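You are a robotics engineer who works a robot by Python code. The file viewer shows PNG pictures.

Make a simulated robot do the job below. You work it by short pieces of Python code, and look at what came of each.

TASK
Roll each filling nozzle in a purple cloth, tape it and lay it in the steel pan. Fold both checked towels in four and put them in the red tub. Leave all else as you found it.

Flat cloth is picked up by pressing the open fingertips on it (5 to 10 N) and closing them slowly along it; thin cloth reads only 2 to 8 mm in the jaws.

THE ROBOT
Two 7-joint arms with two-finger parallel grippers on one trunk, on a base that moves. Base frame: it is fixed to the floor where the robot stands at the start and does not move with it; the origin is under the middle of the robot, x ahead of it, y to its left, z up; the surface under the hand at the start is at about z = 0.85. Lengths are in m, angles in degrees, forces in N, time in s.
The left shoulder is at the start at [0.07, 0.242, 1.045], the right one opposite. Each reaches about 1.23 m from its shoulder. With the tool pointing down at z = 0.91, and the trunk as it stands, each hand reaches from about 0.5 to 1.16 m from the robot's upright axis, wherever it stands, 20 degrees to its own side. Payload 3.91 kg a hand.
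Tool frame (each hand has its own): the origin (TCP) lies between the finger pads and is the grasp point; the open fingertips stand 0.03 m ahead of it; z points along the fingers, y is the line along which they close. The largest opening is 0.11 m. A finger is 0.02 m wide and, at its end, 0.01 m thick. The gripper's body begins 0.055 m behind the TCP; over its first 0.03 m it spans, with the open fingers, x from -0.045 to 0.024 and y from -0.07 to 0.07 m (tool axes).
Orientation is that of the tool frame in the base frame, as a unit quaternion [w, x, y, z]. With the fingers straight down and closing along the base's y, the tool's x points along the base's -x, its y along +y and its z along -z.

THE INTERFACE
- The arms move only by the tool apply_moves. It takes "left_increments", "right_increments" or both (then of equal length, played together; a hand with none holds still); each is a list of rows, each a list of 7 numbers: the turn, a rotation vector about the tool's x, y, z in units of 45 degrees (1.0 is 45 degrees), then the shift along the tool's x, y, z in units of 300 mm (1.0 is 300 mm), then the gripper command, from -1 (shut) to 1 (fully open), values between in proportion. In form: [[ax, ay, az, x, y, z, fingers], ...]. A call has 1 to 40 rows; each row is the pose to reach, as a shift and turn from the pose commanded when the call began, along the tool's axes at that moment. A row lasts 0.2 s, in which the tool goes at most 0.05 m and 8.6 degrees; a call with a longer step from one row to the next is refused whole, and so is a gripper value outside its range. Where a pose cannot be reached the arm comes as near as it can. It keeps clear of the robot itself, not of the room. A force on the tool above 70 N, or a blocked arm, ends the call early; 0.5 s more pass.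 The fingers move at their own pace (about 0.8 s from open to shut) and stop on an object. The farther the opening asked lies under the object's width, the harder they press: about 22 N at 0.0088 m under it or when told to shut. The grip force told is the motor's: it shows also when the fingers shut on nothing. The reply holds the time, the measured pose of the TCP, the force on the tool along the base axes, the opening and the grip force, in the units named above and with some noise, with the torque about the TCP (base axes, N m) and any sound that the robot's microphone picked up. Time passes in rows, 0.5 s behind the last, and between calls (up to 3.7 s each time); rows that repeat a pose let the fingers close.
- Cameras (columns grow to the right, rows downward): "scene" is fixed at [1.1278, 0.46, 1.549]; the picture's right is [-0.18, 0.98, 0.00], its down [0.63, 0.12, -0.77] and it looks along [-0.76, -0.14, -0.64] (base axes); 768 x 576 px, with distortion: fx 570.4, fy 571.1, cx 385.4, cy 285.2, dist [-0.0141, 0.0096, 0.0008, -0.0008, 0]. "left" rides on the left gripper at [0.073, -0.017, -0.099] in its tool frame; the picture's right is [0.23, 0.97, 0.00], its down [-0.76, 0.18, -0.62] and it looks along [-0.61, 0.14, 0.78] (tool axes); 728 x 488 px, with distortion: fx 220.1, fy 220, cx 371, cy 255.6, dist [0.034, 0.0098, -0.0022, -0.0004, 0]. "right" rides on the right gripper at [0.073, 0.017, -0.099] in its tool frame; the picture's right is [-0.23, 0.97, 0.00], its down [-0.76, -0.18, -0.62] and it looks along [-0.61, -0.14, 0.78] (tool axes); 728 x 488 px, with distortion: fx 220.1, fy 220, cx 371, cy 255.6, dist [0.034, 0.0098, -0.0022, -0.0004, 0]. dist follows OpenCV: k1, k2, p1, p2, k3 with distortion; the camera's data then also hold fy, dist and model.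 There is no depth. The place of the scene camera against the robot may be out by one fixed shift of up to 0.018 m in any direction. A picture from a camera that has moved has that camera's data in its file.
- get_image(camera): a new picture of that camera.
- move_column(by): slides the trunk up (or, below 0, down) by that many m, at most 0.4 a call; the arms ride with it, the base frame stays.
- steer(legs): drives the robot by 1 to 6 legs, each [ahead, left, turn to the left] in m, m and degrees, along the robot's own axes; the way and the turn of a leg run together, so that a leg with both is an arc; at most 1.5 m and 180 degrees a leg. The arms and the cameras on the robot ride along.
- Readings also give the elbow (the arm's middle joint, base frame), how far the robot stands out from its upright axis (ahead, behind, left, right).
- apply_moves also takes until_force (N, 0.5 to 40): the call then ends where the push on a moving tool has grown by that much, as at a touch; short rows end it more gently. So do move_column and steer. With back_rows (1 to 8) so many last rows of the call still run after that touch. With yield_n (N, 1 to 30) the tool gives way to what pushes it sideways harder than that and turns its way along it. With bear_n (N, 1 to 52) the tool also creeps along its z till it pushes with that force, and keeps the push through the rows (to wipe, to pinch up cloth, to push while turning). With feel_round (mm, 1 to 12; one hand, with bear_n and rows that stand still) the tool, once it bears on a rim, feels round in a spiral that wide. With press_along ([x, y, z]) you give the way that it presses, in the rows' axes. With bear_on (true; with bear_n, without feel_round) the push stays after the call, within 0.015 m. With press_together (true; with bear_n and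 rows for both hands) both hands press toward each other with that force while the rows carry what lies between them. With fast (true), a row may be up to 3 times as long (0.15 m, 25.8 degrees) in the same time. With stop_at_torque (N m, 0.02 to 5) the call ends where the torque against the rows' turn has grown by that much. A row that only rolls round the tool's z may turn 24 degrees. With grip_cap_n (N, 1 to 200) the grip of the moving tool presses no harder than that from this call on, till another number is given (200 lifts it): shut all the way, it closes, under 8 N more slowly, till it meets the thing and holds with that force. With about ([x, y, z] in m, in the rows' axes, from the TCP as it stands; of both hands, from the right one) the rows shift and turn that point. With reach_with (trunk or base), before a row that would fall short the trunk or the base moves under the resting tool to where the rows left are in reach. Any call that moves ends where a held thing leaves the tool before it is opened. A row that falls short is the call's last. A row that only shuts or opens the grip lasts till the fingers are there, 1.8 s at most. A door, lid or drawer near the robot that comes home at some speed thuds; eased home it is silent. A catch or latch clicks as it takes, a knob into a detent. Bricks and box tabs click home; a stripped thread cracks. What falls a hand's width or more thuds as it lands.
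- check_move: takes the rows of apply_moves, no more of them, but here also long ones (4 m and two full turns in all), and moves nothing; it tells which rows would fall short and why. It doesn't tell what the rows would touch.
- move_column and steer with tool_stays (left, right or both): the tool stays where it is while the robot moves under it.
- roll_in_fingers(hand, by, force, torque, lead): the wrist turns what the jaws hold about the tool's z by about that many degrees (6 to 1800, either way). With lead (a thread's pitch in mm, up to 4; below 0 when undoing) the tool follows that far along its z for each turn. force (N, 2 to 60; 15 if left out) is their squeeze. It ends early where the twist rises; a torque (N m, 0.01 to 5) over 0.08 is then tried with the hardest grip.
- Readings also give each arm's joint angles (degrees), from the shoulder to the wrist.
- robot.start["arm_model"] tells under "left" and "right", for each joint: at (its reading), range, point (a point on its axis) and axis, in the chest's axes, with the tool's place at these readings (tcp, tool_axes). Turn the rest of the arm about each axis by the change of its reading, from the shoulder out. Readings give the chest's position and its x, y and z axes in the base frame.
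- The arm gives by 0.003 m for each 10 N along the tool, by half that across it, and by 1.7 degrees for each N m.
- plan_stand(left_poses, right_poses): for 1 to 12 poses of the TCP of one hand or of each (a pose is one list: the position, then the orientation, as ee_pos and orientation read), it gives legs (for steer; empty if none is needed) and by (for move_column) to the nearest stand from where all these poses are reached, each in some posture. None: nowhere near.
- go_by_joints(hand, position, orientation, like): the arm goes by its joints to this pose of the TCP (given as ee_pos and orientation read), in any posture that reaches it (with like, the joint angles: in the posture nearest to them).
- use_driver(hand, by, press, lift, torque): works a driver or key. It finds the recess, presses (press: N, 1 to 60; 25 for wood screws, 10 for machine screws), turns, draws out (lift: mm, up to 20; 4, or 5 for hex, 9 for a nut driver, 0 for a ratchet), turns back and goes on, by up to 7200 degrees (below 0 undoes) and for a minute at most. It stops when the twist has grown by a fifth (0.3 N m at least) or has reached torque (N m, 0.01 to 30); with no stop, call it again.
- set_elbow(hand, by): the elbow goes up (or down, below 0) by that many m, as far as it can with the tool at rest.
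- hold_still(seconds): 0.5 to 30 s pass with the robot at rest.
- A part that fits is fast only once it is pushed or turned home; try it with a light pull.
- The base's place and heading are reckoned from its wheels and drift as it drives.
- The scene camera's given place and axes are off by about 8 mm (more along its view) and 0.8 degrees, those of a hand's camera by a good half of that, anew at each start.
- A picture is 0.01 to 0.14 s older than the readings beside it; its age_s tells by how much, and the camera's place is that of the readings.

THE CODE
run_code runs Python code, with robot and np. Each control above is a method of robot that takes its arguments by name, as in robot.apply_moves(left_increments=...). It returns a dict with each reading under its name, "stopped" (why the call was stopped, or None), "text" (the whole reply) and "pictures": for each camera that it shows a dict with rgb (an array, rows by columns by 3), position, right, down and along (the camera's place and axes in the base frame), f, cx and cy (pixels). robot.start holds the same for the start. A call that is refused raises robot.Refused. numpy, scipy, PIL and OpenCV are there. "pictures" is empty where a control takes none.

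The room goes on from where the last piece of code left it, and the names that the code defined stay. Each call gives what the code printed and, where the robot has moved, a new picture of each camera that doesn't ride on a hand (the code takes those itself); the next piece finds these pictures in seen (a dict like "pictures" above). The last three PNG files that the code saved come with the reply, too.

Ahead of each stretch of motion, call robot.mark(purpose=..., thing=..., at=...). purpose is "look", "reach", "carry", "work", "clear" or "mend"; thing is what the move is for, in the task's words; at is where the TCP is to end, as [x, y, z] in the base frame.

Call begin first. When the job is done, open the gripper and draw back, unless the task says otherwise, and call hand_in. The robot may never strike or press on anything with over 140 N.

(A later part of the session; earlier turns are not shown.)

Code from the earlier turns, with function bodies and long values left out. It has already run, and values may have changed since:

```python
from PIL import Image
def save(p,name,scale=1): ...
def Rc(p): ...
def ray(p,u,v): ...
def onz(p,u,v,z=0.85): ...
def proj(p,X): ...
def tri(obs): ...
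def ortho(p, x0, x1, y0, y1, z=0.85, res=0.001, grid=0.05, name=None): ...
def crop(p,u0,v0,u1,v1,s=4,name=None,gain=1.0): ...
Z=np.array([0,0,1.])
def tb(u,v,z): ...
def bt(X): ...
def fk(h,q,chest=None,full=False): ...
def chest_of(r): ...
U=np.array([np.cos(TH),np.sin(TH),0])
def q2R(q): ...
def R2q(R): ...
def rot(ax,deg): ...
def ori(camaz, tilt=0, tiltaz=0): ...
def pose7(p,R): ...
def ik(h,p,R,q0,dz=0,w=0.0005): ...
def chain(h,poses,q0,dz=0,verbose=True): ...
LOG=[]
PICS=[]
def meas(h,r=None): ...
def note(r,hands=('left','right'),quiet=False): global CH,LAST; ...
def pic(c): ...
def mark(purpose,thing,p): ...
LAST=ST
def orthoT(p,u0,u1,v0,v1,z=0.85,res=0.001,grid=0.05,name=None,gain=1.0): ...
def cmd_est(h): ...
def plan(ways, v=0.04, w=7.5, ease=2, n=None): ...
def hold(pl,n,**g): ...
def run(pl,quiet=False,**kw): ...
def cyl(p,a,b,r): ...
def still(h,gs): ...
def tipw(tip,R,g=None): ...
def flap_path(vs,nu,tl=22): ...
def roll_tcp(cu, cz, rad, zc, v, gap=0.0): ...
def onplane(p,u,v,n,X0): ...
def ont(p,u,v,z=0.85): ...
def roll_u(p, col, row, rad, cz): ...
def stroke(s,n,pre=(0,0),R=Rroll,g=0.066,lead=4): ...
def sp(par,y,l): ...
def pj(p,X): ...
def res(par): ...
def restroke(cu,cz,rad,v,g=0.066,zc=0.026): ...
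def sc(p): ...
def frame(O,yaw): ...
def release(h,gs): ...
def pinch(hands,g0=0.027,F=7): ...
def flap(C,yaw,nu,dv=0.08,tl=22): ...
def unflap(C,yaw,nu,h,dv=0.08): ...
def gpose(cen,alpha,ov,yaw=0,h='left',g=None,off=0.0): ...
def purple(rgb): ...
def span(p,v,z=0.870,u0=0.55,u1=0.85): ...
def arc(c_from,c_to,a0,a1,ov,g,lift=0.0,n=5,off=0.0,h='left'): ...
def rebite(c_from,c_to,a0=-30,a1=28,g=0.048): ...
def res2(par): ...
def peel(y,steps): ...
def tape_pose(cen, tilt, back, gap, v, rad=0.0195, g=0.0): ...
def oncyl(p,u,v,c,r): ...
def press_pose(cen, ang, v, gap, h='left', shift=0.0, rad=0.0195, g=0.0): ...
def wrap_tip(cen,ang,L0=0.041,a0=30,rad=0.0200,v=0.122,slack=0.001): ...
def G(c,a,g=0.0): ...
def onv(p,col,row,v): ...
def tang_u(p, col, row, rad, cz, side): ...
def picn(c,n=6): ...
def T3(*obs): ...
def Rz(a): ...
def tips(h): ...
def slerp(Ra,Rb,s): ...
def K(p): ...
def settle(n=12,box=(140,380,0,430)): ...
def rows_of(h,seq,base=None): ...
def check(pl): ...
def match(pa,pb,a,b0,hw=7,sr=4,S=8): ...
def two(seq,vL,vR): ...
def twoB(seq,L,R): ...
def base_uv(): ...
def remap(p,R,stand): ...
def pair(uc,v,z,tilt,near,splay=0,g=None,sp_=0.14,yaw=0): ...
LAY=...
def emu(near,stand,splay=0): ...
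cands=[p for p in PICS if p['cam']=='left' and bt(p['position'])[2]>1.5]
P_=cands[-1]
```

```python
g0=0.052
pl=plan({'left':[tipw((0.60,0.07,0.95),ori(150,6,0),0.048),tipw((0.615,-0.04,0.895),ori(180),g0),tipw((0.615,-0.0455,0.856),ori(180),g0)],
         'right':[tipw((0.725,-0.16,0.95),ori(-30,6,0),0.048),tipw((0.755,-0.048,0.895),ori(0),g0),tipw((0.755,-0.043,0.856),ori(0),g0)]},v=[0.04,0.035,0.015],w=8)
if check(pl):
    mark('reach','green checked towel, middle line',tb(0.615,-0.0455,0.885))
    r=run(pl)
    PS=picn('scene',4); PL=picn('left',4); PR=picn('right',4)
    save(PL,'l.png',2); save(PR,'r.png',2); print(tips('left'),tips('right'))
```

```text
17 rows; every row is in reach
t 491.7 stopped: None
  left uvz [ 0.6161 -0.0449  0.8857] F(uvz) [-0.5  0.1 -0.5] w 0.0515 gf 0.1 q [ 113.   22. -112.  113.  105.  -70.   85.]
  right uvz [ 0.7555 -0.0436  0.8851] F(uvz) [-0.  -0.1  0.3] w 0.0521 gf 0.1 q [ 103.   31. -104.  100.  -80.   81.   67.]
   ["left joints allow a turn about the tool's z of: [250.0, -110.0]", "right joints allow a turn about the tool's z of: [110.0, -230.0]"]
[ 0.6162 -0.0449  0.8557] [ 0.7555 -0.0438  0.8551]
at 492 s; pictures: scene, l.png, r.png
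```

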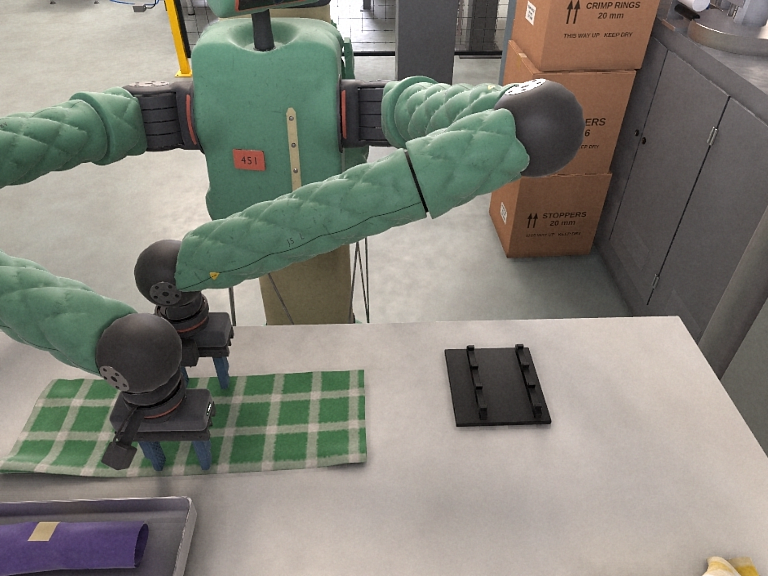

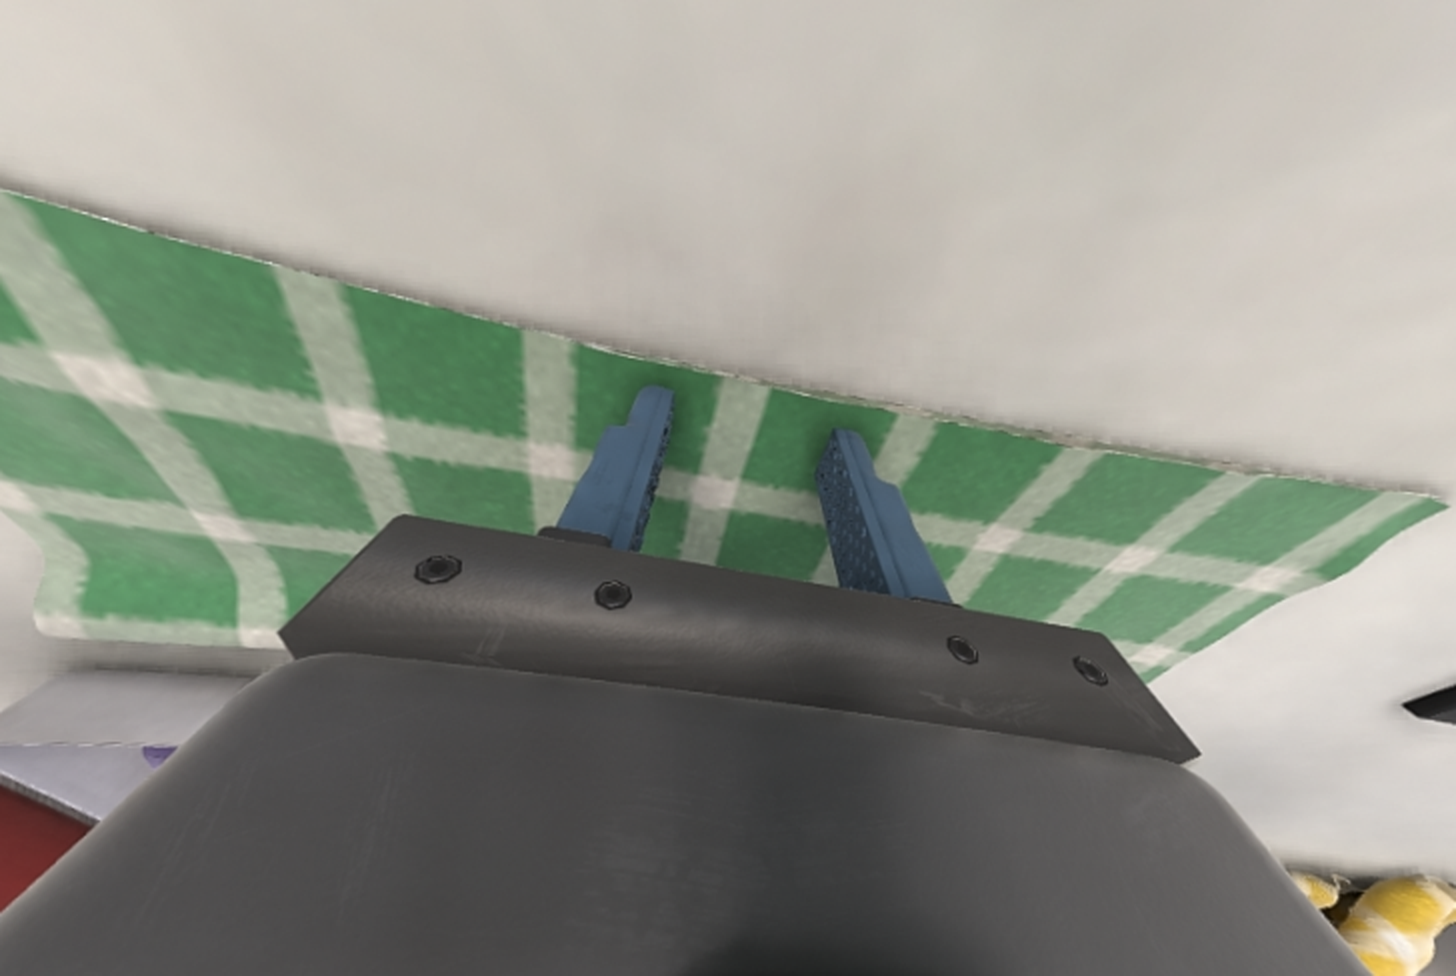

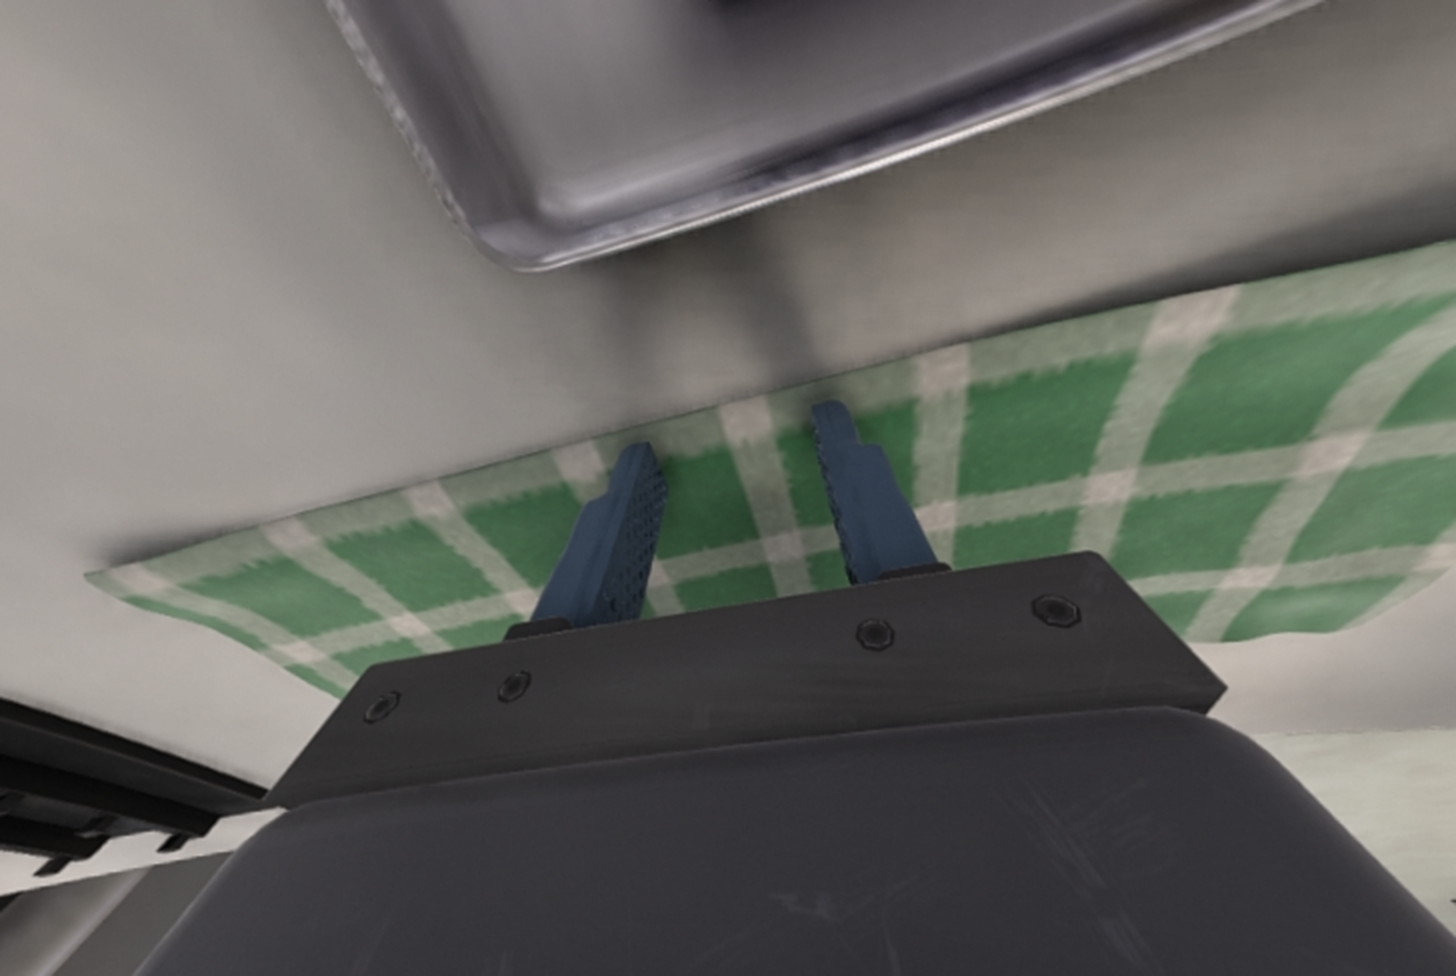

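```python
r=pinch(['left','right'],g0=0.052,F=7)
PS=picn('scene',4); PL=picn('left',4); PR=picn('right',4)
a=crop(PL,280,140,470,280,5); b=crop(PR,270,150,460,290,5); Image.fromarray(np.vstack([a,b])).save('h.png')
```

```text
t 507.0 stopped: None
  left uvz [ 0.6166 -0.0453  0.883 ] F(uvz) [ 1.7 -0.3  7.3] w 0.0064 gf 7.1 q [ 113.   22. -112.  113.  104.  -70.   85.]
  right uvz [ 0.7553 -0.0436  0.8818] F(uvz) [-1.2 -1.   5.3] w 0.0062 gf 7.9 q [ 103.   31. -104.  100.  -81.   82.   66.]
   ["left joints allow a turn about the tool's z of: [250.0, -110.0]", "right joints allow a turn about the tool's z of: [120.0, -230.0]"]
t 513.3 stopped: None
  left uvz [ 0.6175 -0.0452  0.8837] F(uvz) [-0.3  0.3 -0.2] w 0.0031 gf 2.3 q [ 113.   22. -112.  113.  105.  -71.   85.]
  right uvz [ 0.7551 -0.0437  0.8822] F(uvz) [-0.2 -0.2  0.6] w 0.0039 gf 22.2 q [ 103.   32. -104.  100.  -80.   82.   67.]
   ["left joints allow a turn about the tool's z of: [250.0, -110.0]", "right joints allow a turn about the tool's z of: [120.0, -230.0]"]
at 513 s; pictures: scene, h.png
```

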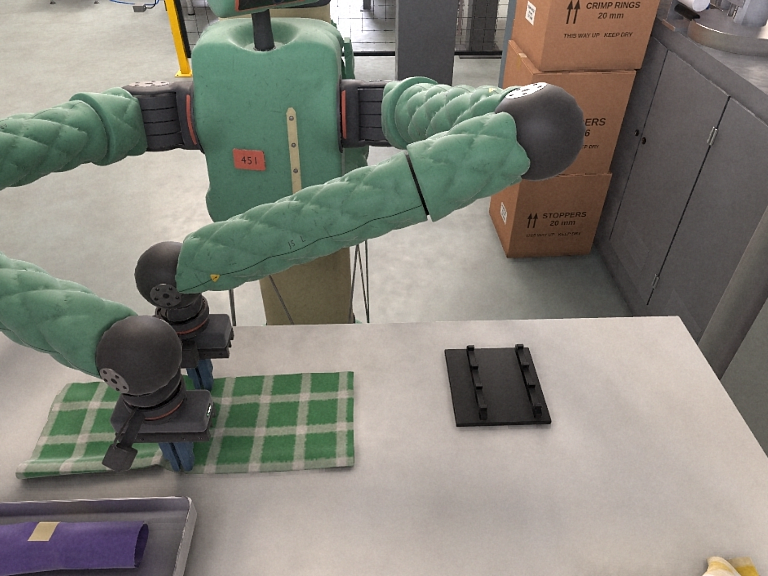

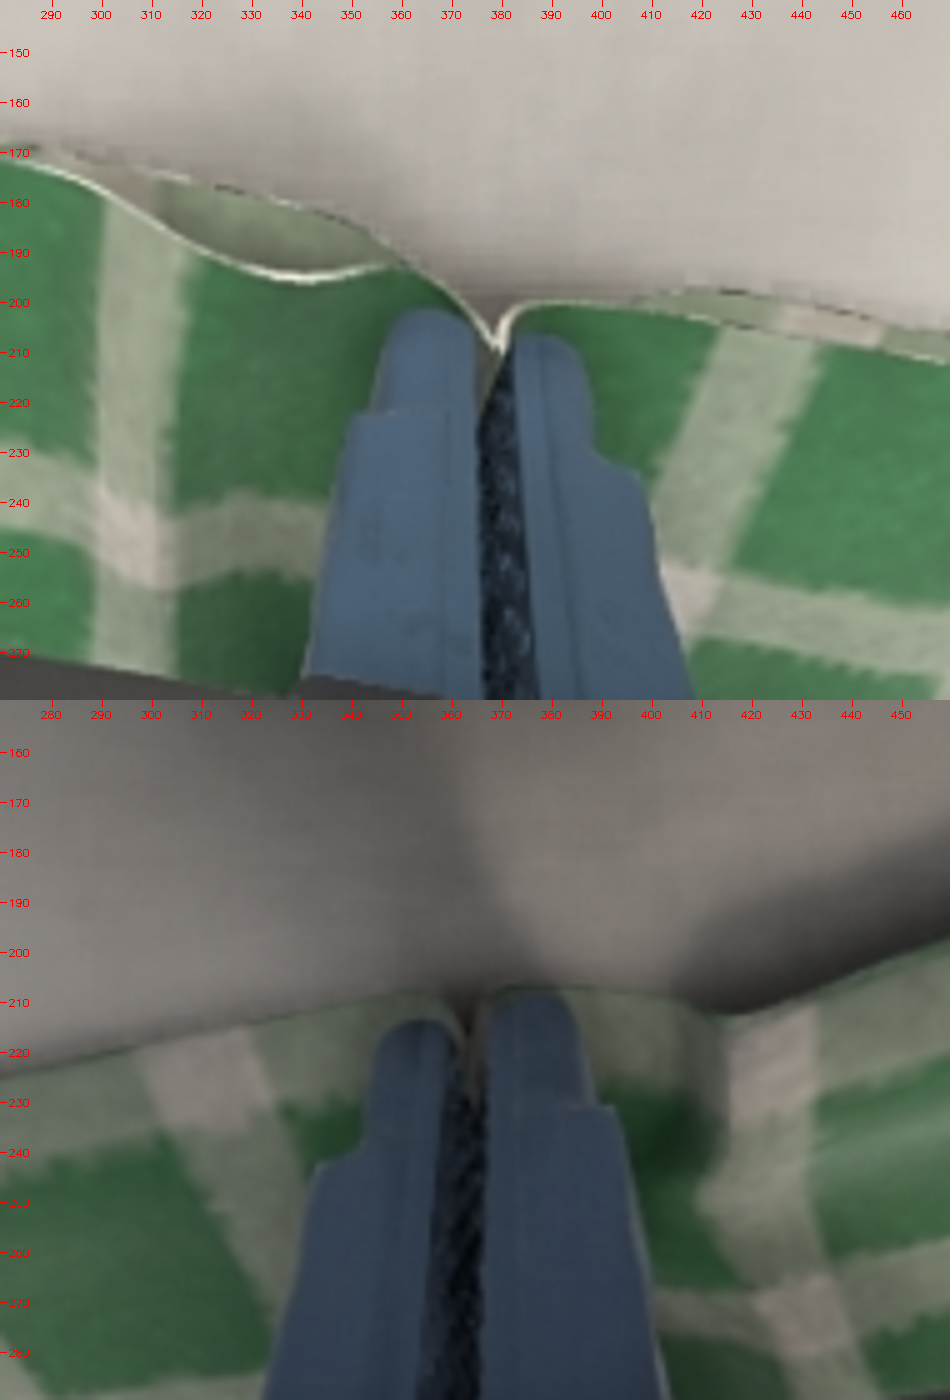

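```python
r=robot.get_image(camera='left'); print(r['text'][:600])
PL=picn('left',10); crop(PL,340,175,410,245,14,'l.png',1.3)
PR=picn('right',10); crop(PR,330,185,400,255,14,'r.png',2.2)
crop(PS,0,340,400,500,4,'s.png')
```

```text
taken
at 513 s; pictures: l.png, r.png, s.png
```

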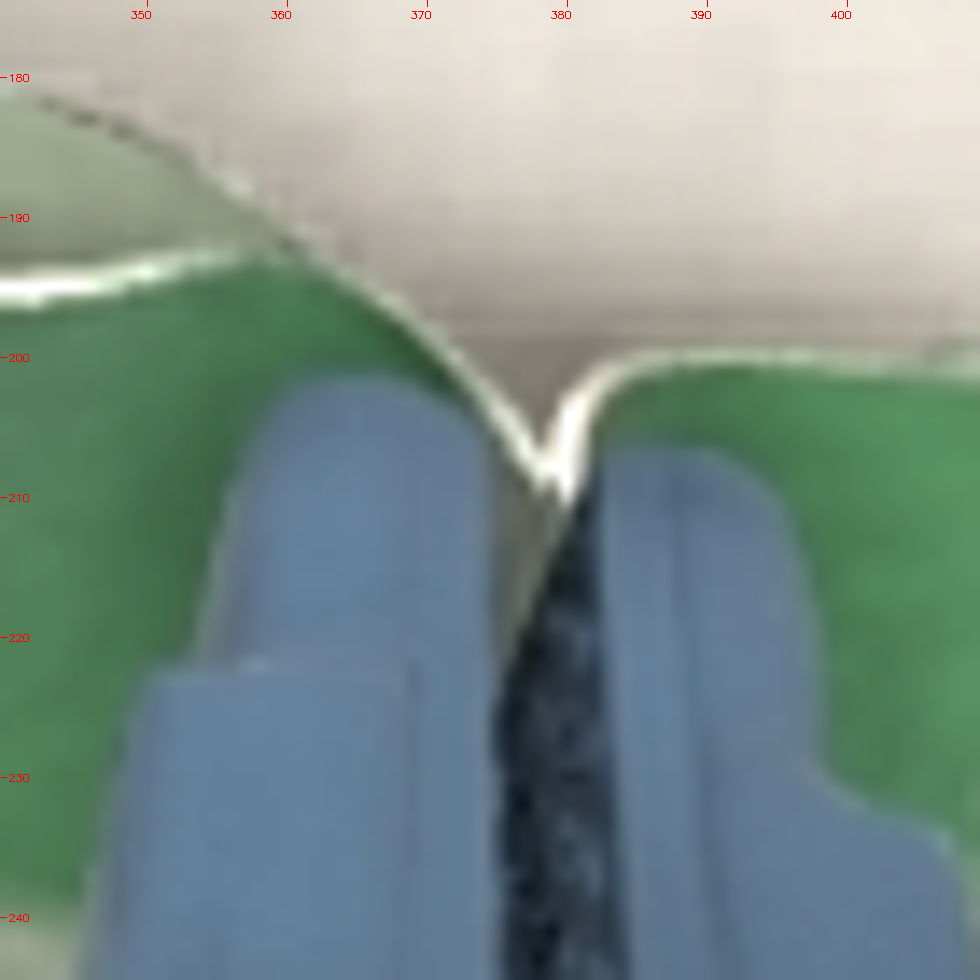

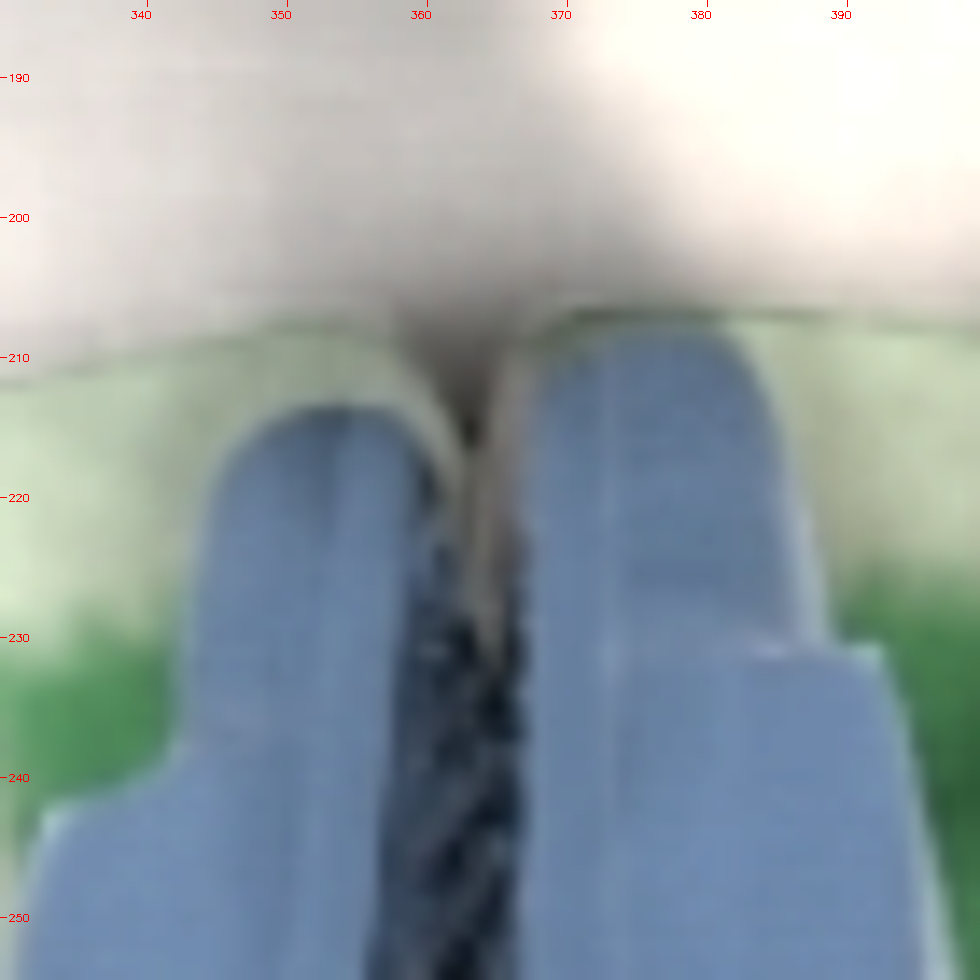

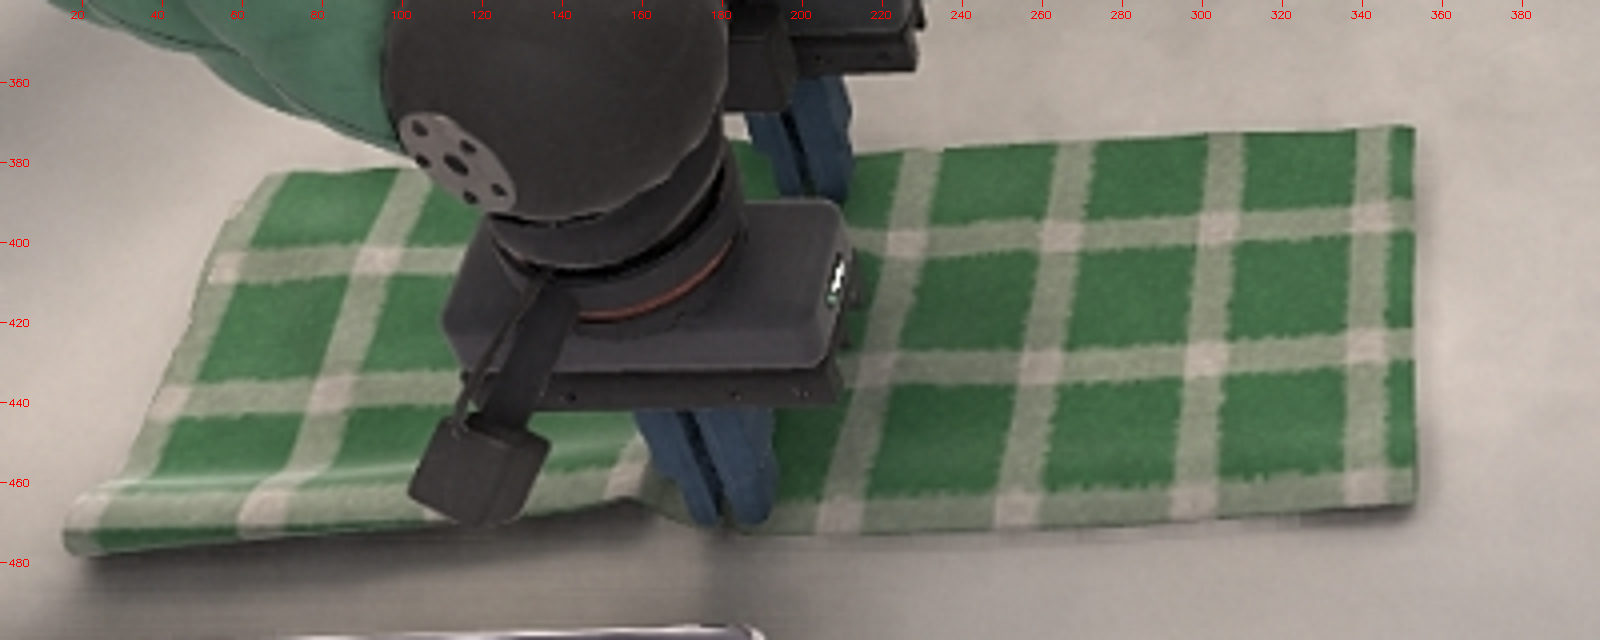

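```python
r=note(robot.hold_still(seconds=0.5))
```

```text
t 513.8 stopped: None
  left uvz [ 0.6175 -0.0452  0.8837] F(uvz) [-0.4  0.4  0.1] w 0.0031 gf 1.7 q [ 113.   22. -112.  113.  105.  -71.   85.]
  right uvz [ 0.7551 -0.0437  0.8822] F(uvz) [-0.2  0.   0.7] w 0.0039 gf 21.9 q [ 103.   32. -104.  100.  -80.   82.   67.]
at 514 s; pictures: scene
```

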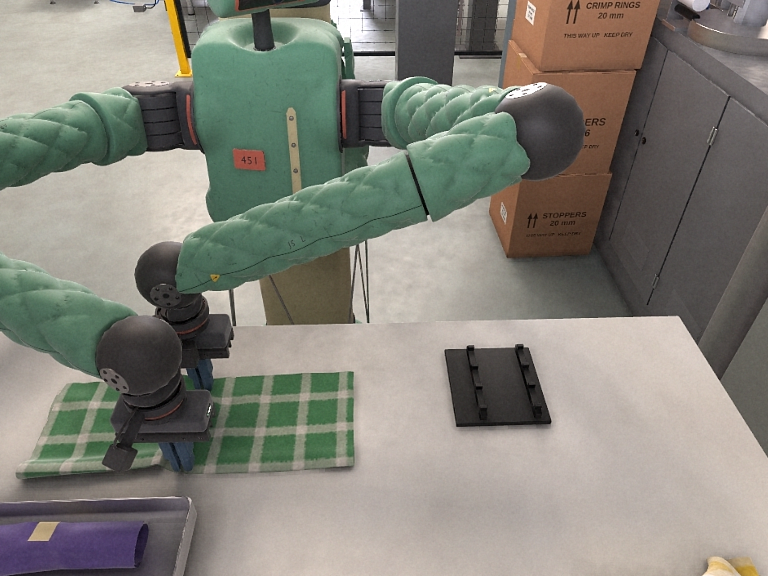

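```python
r=run({'left':still('left',[0.0])})
```

```text
t 514.1 stopped: None
  left uvz [ 0.6175 -0.0452  0.8837] F(uvz) [-0.4  0.6  0. ] w 0.0031 gf 1.9 q [ 113.   22. -112.  113.  105.  -71.   85.]
   ["left joints allow a turn about the tool's z of: [250.0, -110.0]"]
at 514 s; pictures: scene
```

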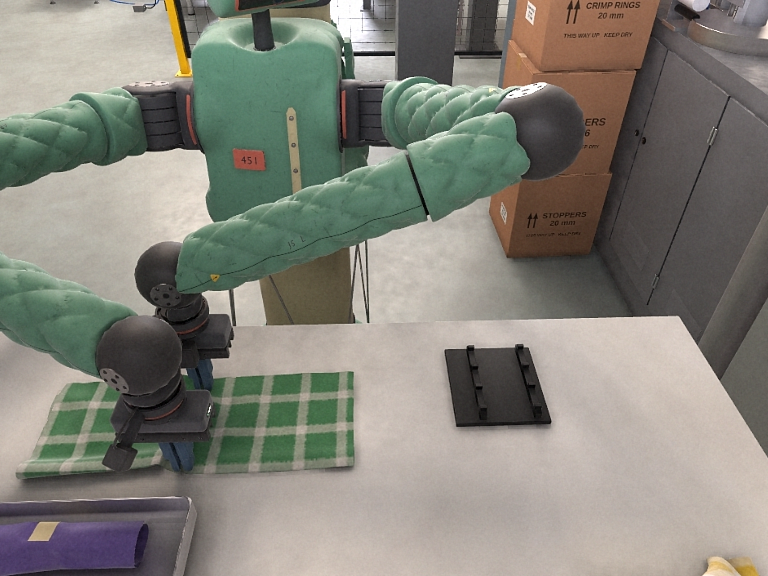

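```python
prev=None
for i,l in enumerate(LOG):
    if 'left_grip_width' not in l: continue
    s=tuple((l[h+'_grip_width'],l[h+'_grasp_force']) for h in ('left','right'))
    w=any(a<0.009 and b<15 for a,b in s)
    if w or prev: print(i,l['t'],s,[round(l[h+'_wrist_force'][2],1) for h in ('left','right')])
    prev=w
print(LOG[-4]['text'][-600:])
```

```text
7 41.5 ((0.0053, 21.9), (0.0073, 2.3)) [6.3, 9.1]
8 42.0 ((0.0053, 22.1), (0.0073, 2.5)) [6.6, 8.4]
9 43.2 ((0.0053, 22.1), (0.0053, 15.5)) [6.8, 1.2]
10 46.5 ((0.0053, 21.9), (0.0053, 14.8)) [-0.3, 0.0]
11 47.3 ((0.0053, 20.9), (0.0053, 15.0)) [0.2, 0.1]
25 91.1 ((0.0042, 0.0), (0.0353, 0.1)) [-0.2, 0.5]
26 91.8 ((0.0039, 0.1), (0.0353, 0.1)) [0.6, 0.4]
27 94.9 ((0.0664, 0.1), (0.0353, 0.1)) [-0.2, 0.3]
28 97.1 ((0.0042, 0.1), (0.0353, 0.1)) [0.1, 0.3]
29 100.5 ((0.0778, 0.1), (0.0353, 0.0)) [5.1, 0.2]
35 120.9 ((0.002, 22.2), (0.0062, 11.2)) [7.7, 7.4]
36 124.9 ((0.002, 22.6), (0.0022, 2.5)) [0.1, 0.1]
37 130.3 ((0.0608, 0.0), (0.0255, 0.0)) [-0.4, 0.1]
40 139.4 ((0.0045, 0.0), (0.0255, 0.1)) [-0.3, -0.1]
41 142.7 ((0.0045, 0.1), (0.0255, 0.1)) [-0.3, 0.1]
42 147.0 ((0.0644, 0.0), (0.0255, 0.2)) [-0.6, 0.1]
86 243.0 ((0.0064, 12.8), (0.002, 21.9)) [8.8, 8.0]
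87 244.5 ((0.0064, 13.0), (0.002, 22.2)) [-0.2, -0.2]
88 248.2 ((0.0062, 12.7), (0.002, 22.2)) [0.1, -0.3]
89 250.8 ((0.0395, 0.1), (0.0395, 0.0)) [-0.3, 0.0]
136 368.7 ((0.0414, 0.0), (0.0034, 2.8)) [-1.2, 7.8]
137 370.3 ((0.0414, 0.1), (0.0025, 21.9)) [-1.2, 2.1]
162 507.0 ((0.0064, 7.1), (0.0062, 7.9)) [7.3, 5.3]
163 513.3 ((0.0031, 2.3), (0.0039, 22.2)) [-0.2, 0.6]
164 513.8 ((0.0031, 1.7), (0.0039, 21.9)) [0.1, 0.7]
165 514.1 ((0.0031, 1.9), (0.0039, 21.8)) [0.0, 0.6]
force: [-0.84, -0.3, 6.84]
right_ft_torque: [-0.02, 0.02, 0.01]
right_grip_width: 0.0062
right_grasp_force: 7.9
right_joint angles: [102.8, 31.4, -103.7, 99.9, -80.6, 81.5, 66.5]
right_elbow: [0.605, -0.361, 1.148]
left joints allow a turn about the tool's z of: [250.0, -110.0]
right joints allow a turn about the tool's z of: [120.0, -230.0]
trunk travel left (down, up): [-0.496, 0.444]
robot x, y, heading: [-0.0293, 0.0067, 12.2]
stands out: [0.88, 0.27, 0.5, 0.58]
chest position: [-0.0174, 0.0072, 1.05]
chest axes: [[0.9771, 0.2123, -0.0096], [-0.2123, 0.9772, 0.0008], [0.0096, 0.0012, 1.0]]
at 514 s; pictures: none, as the robot has not moved
```

```python
r=run({'left':still('left',[0.0,0.0])},grip_cap_n=20)
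```

```text
t 514.6 stopped: None
  left uvz [ 0.6175 -0.0452  0.8837] F(uvz) [-0.4  0.5  0. ] w 0.0031 gf 2.5 q [ 113.   22. -112.  113.  105.  -71.   85.]
   ["left joints allow a turn about the tool's z of: [250.0, -110.0]"]
at 515 s; pictures: scene
```

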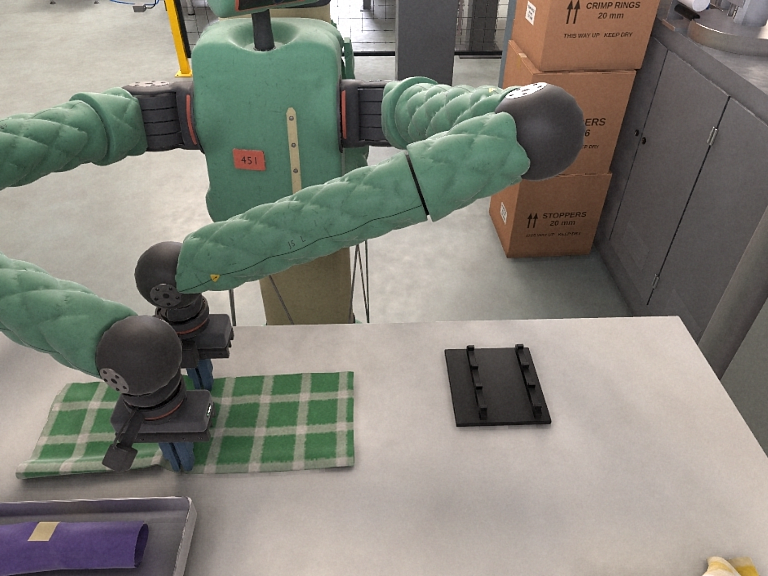

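```python
r=run({'left':still('left',[0.007,0.0])},grip_cap_n=200)
PL=picn('left',10); crop(PL,300,155,450,255,8,'l.png',1.2)
```

```text
t 515.5 stopped: None
  left uvz [ 0.6176 -0.0451  0.8839] F(uvz) [-0.5  0.1 -0.1] w 0.0025 gf 22.0 q [ 113.   22. -112.  113.  105.  -71.   85.]
   ["left joints allow a turn about the tool's z of: [250.0, -110.0]"]
at 516 s; pictures: scene, l.png
```

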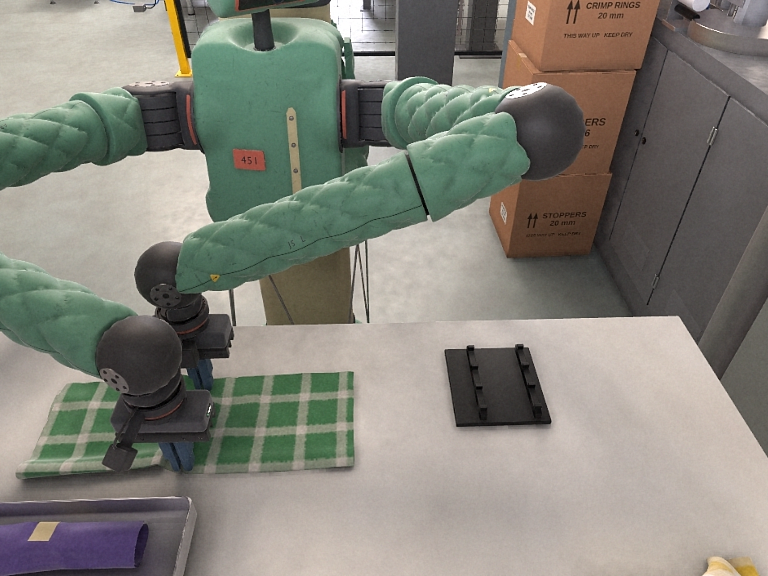

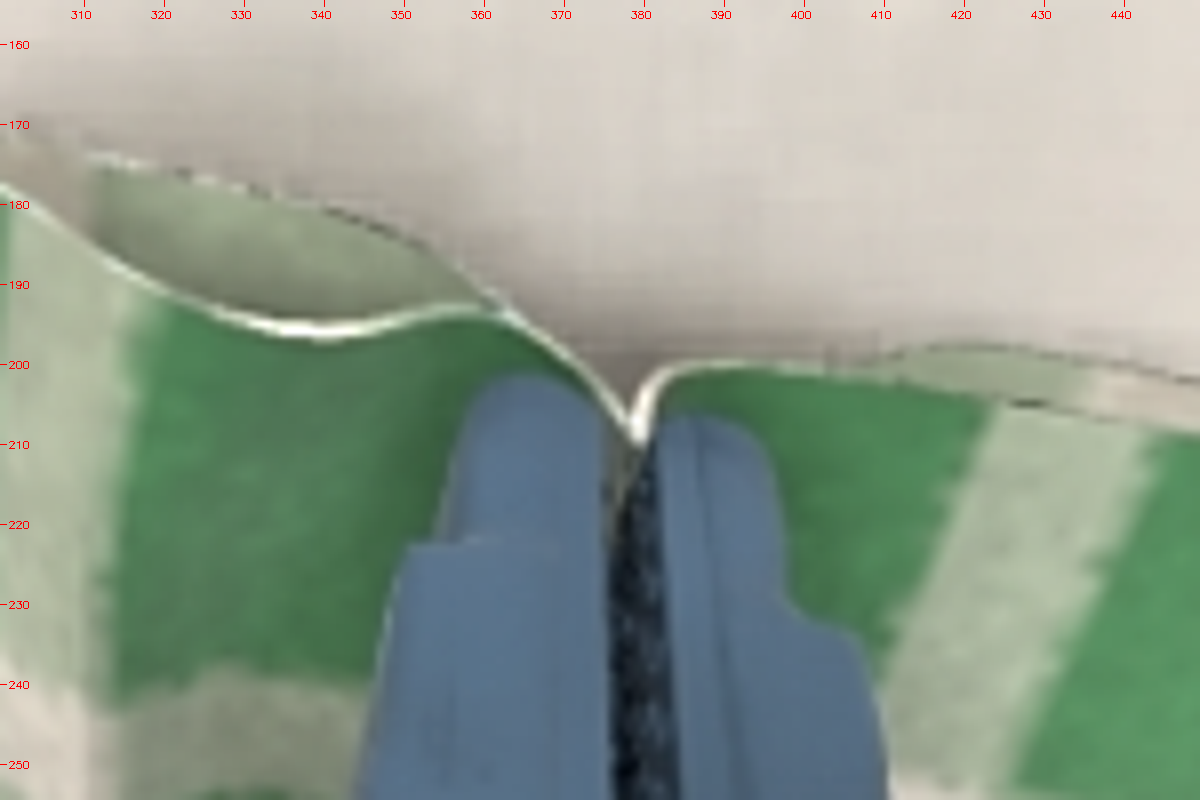

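```python
mark('work','green checked towel, second fold',tb(0.615,-0.045,1.22))
pl=plan({'left':[tipw((0.6165,-0.045,0.915),ori(180),0.0)],'right':[tipw((0.7555,-0.0436,0.914),ori(0),0.0)]},v=0.015)
r=run(pl)
PS=picn('scene',4); PL=picn('left',4); PR=picn('right',4)
save(PL,'l.png',2); save(PR,'r.png',2)
```

```text
t 517.3 stopped: None
  left uvz [ 0.6145 -0.0451  0.9404] F(uvz) [-0.3 -0.3 -0.8] w 0.0025 gf 22.5 q [ 116.   23. -109.  113.  108.  -74.   84.]
  right uvz [ 0.7552 -0.0436  0.9404] F(uvz) [-0.7 -0.  -0.3] w 0.0039 gf 22.3 q [ 106.   32. -101.  100.  -78.   85.   66.]
   ["left joints allow a turn about the tool's z of: [250.0, -120.0]", "right joints allow a turn about the tool's z of: [110.0, -230.0]"]
at 517 s; pictures: scene, l.png, r.png
```

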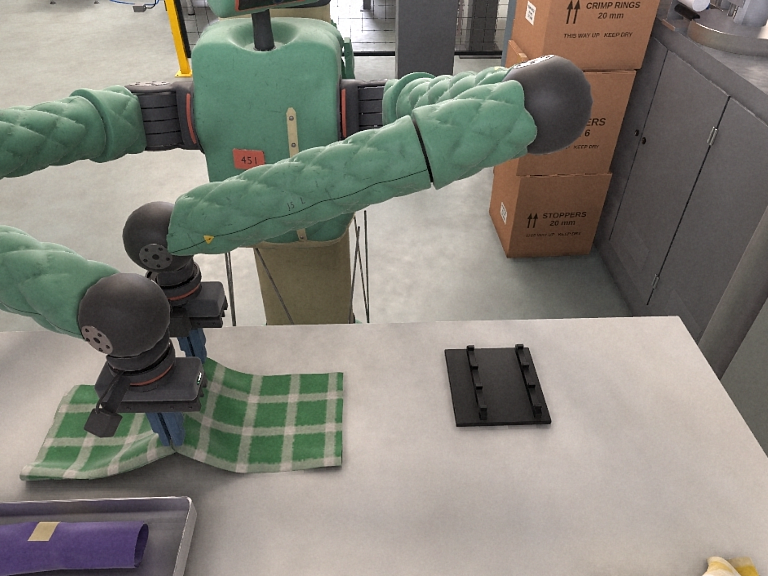

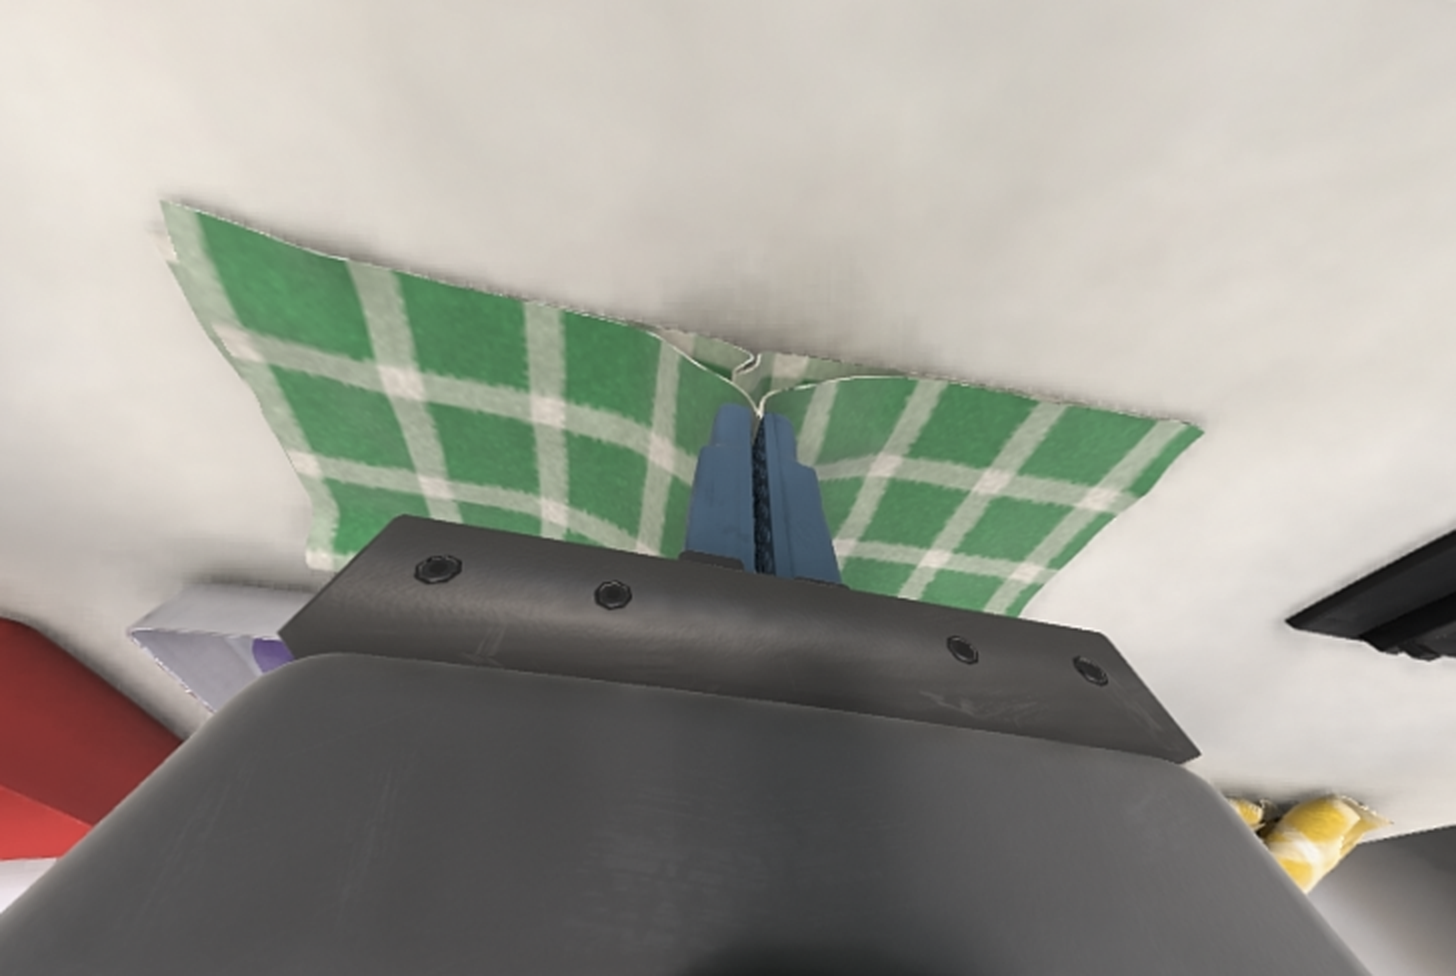

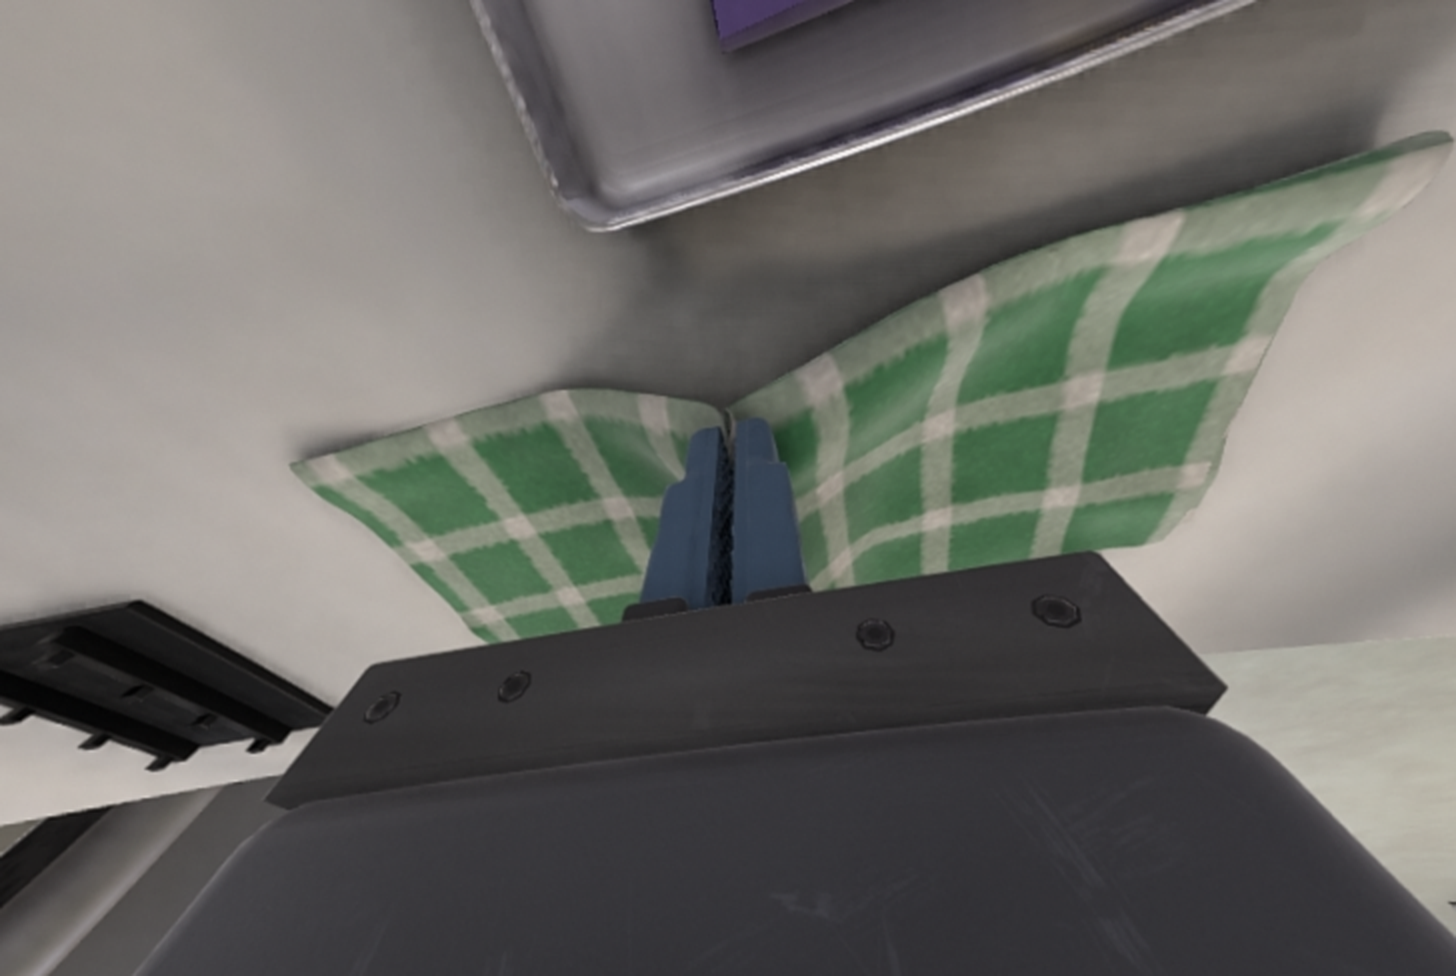

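```python
PL=picn('left',10); crop(PL,315,150,445,235,10,'l.png',1.2)
for c in [(330,163),(360,171),(378,177),(381,177),(400,178),(368,188)]: print(c,ont(PL,*c,0.851),ont(PL,*c,0.865))
print(bt(PL['position']))
```

```text
(330, 163) [ 0.6006 -0.082   0.851 ] [ 0.596  -0.0805  0.865 ]
(360, 171) [ 0.6011 -0.057   0.851 ] [ 0.5965 -0.0574  0.865 ]
(378, 177) [ 0.6025 -0.0412  0.851 ] [ 0.5977 -0.0428  0.865 ]
(381, 177) [ 0.6019 -0.0388  0.851 ] [ 0.5972 -0.0405  0.865 ]
(400, 178) [ 0.599  -0.0228  0.851 ] [ 0.5946 -0.0257  0.865 ]
(368, 188) [ 0.6137 -0.0474  0.851 ] [ 0.6081 -0.0485  0.865 ]
[ 0.5392 -0.0617  1.0386]
at 517 s; pictures: l.png
```

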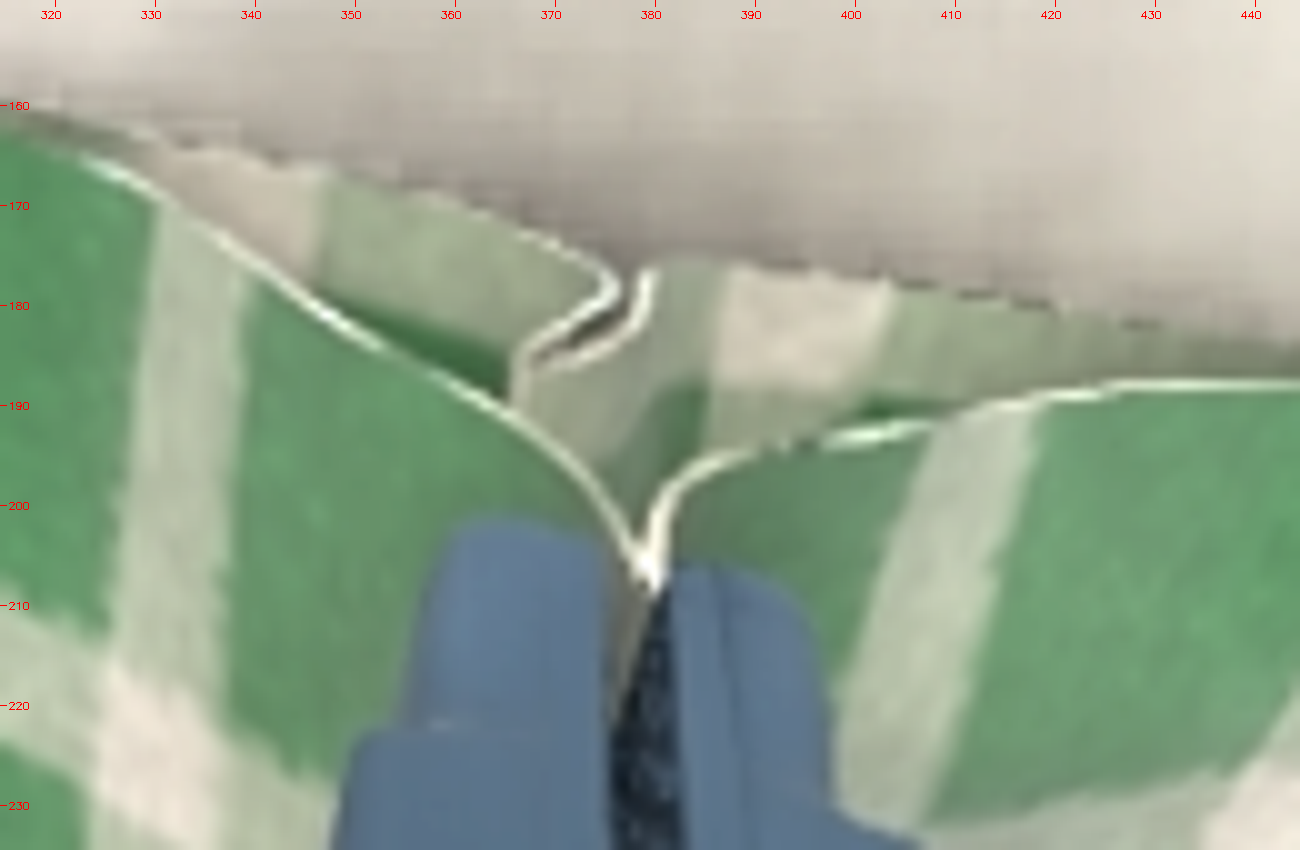

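```python
mark('mend','green checked towel, lower layer',tb(0.617,-0.046,0.888))
pl=plan({'left':[tipw((0.6165,-0.047,0.897),ori(180),0.0),tipw((0.617,-0.047,0.888),ori(180),0.042),tipw((0.617,-0.047,0.870),ori(180),0.044)]},v=0.01,ease=1)
r=run(pl)
PL=picn('left',10); crop(PL,280,150,480,275,7,'l.png',1.2)
```

```text
t 518.8 stopped: None
  left uvz [ 0.6176 -0.0473  0.8998] F(uvz) [-0.5 -0.1 -0.4] w 0.0434 gf 0.1 q [ 113.   22. -110.  113.  106.  -72.   84.]
   ["left joints allow a turn about the tool's z of: [250.0, -120.0]"]
at 519 s; pictures: scene, l.png
```

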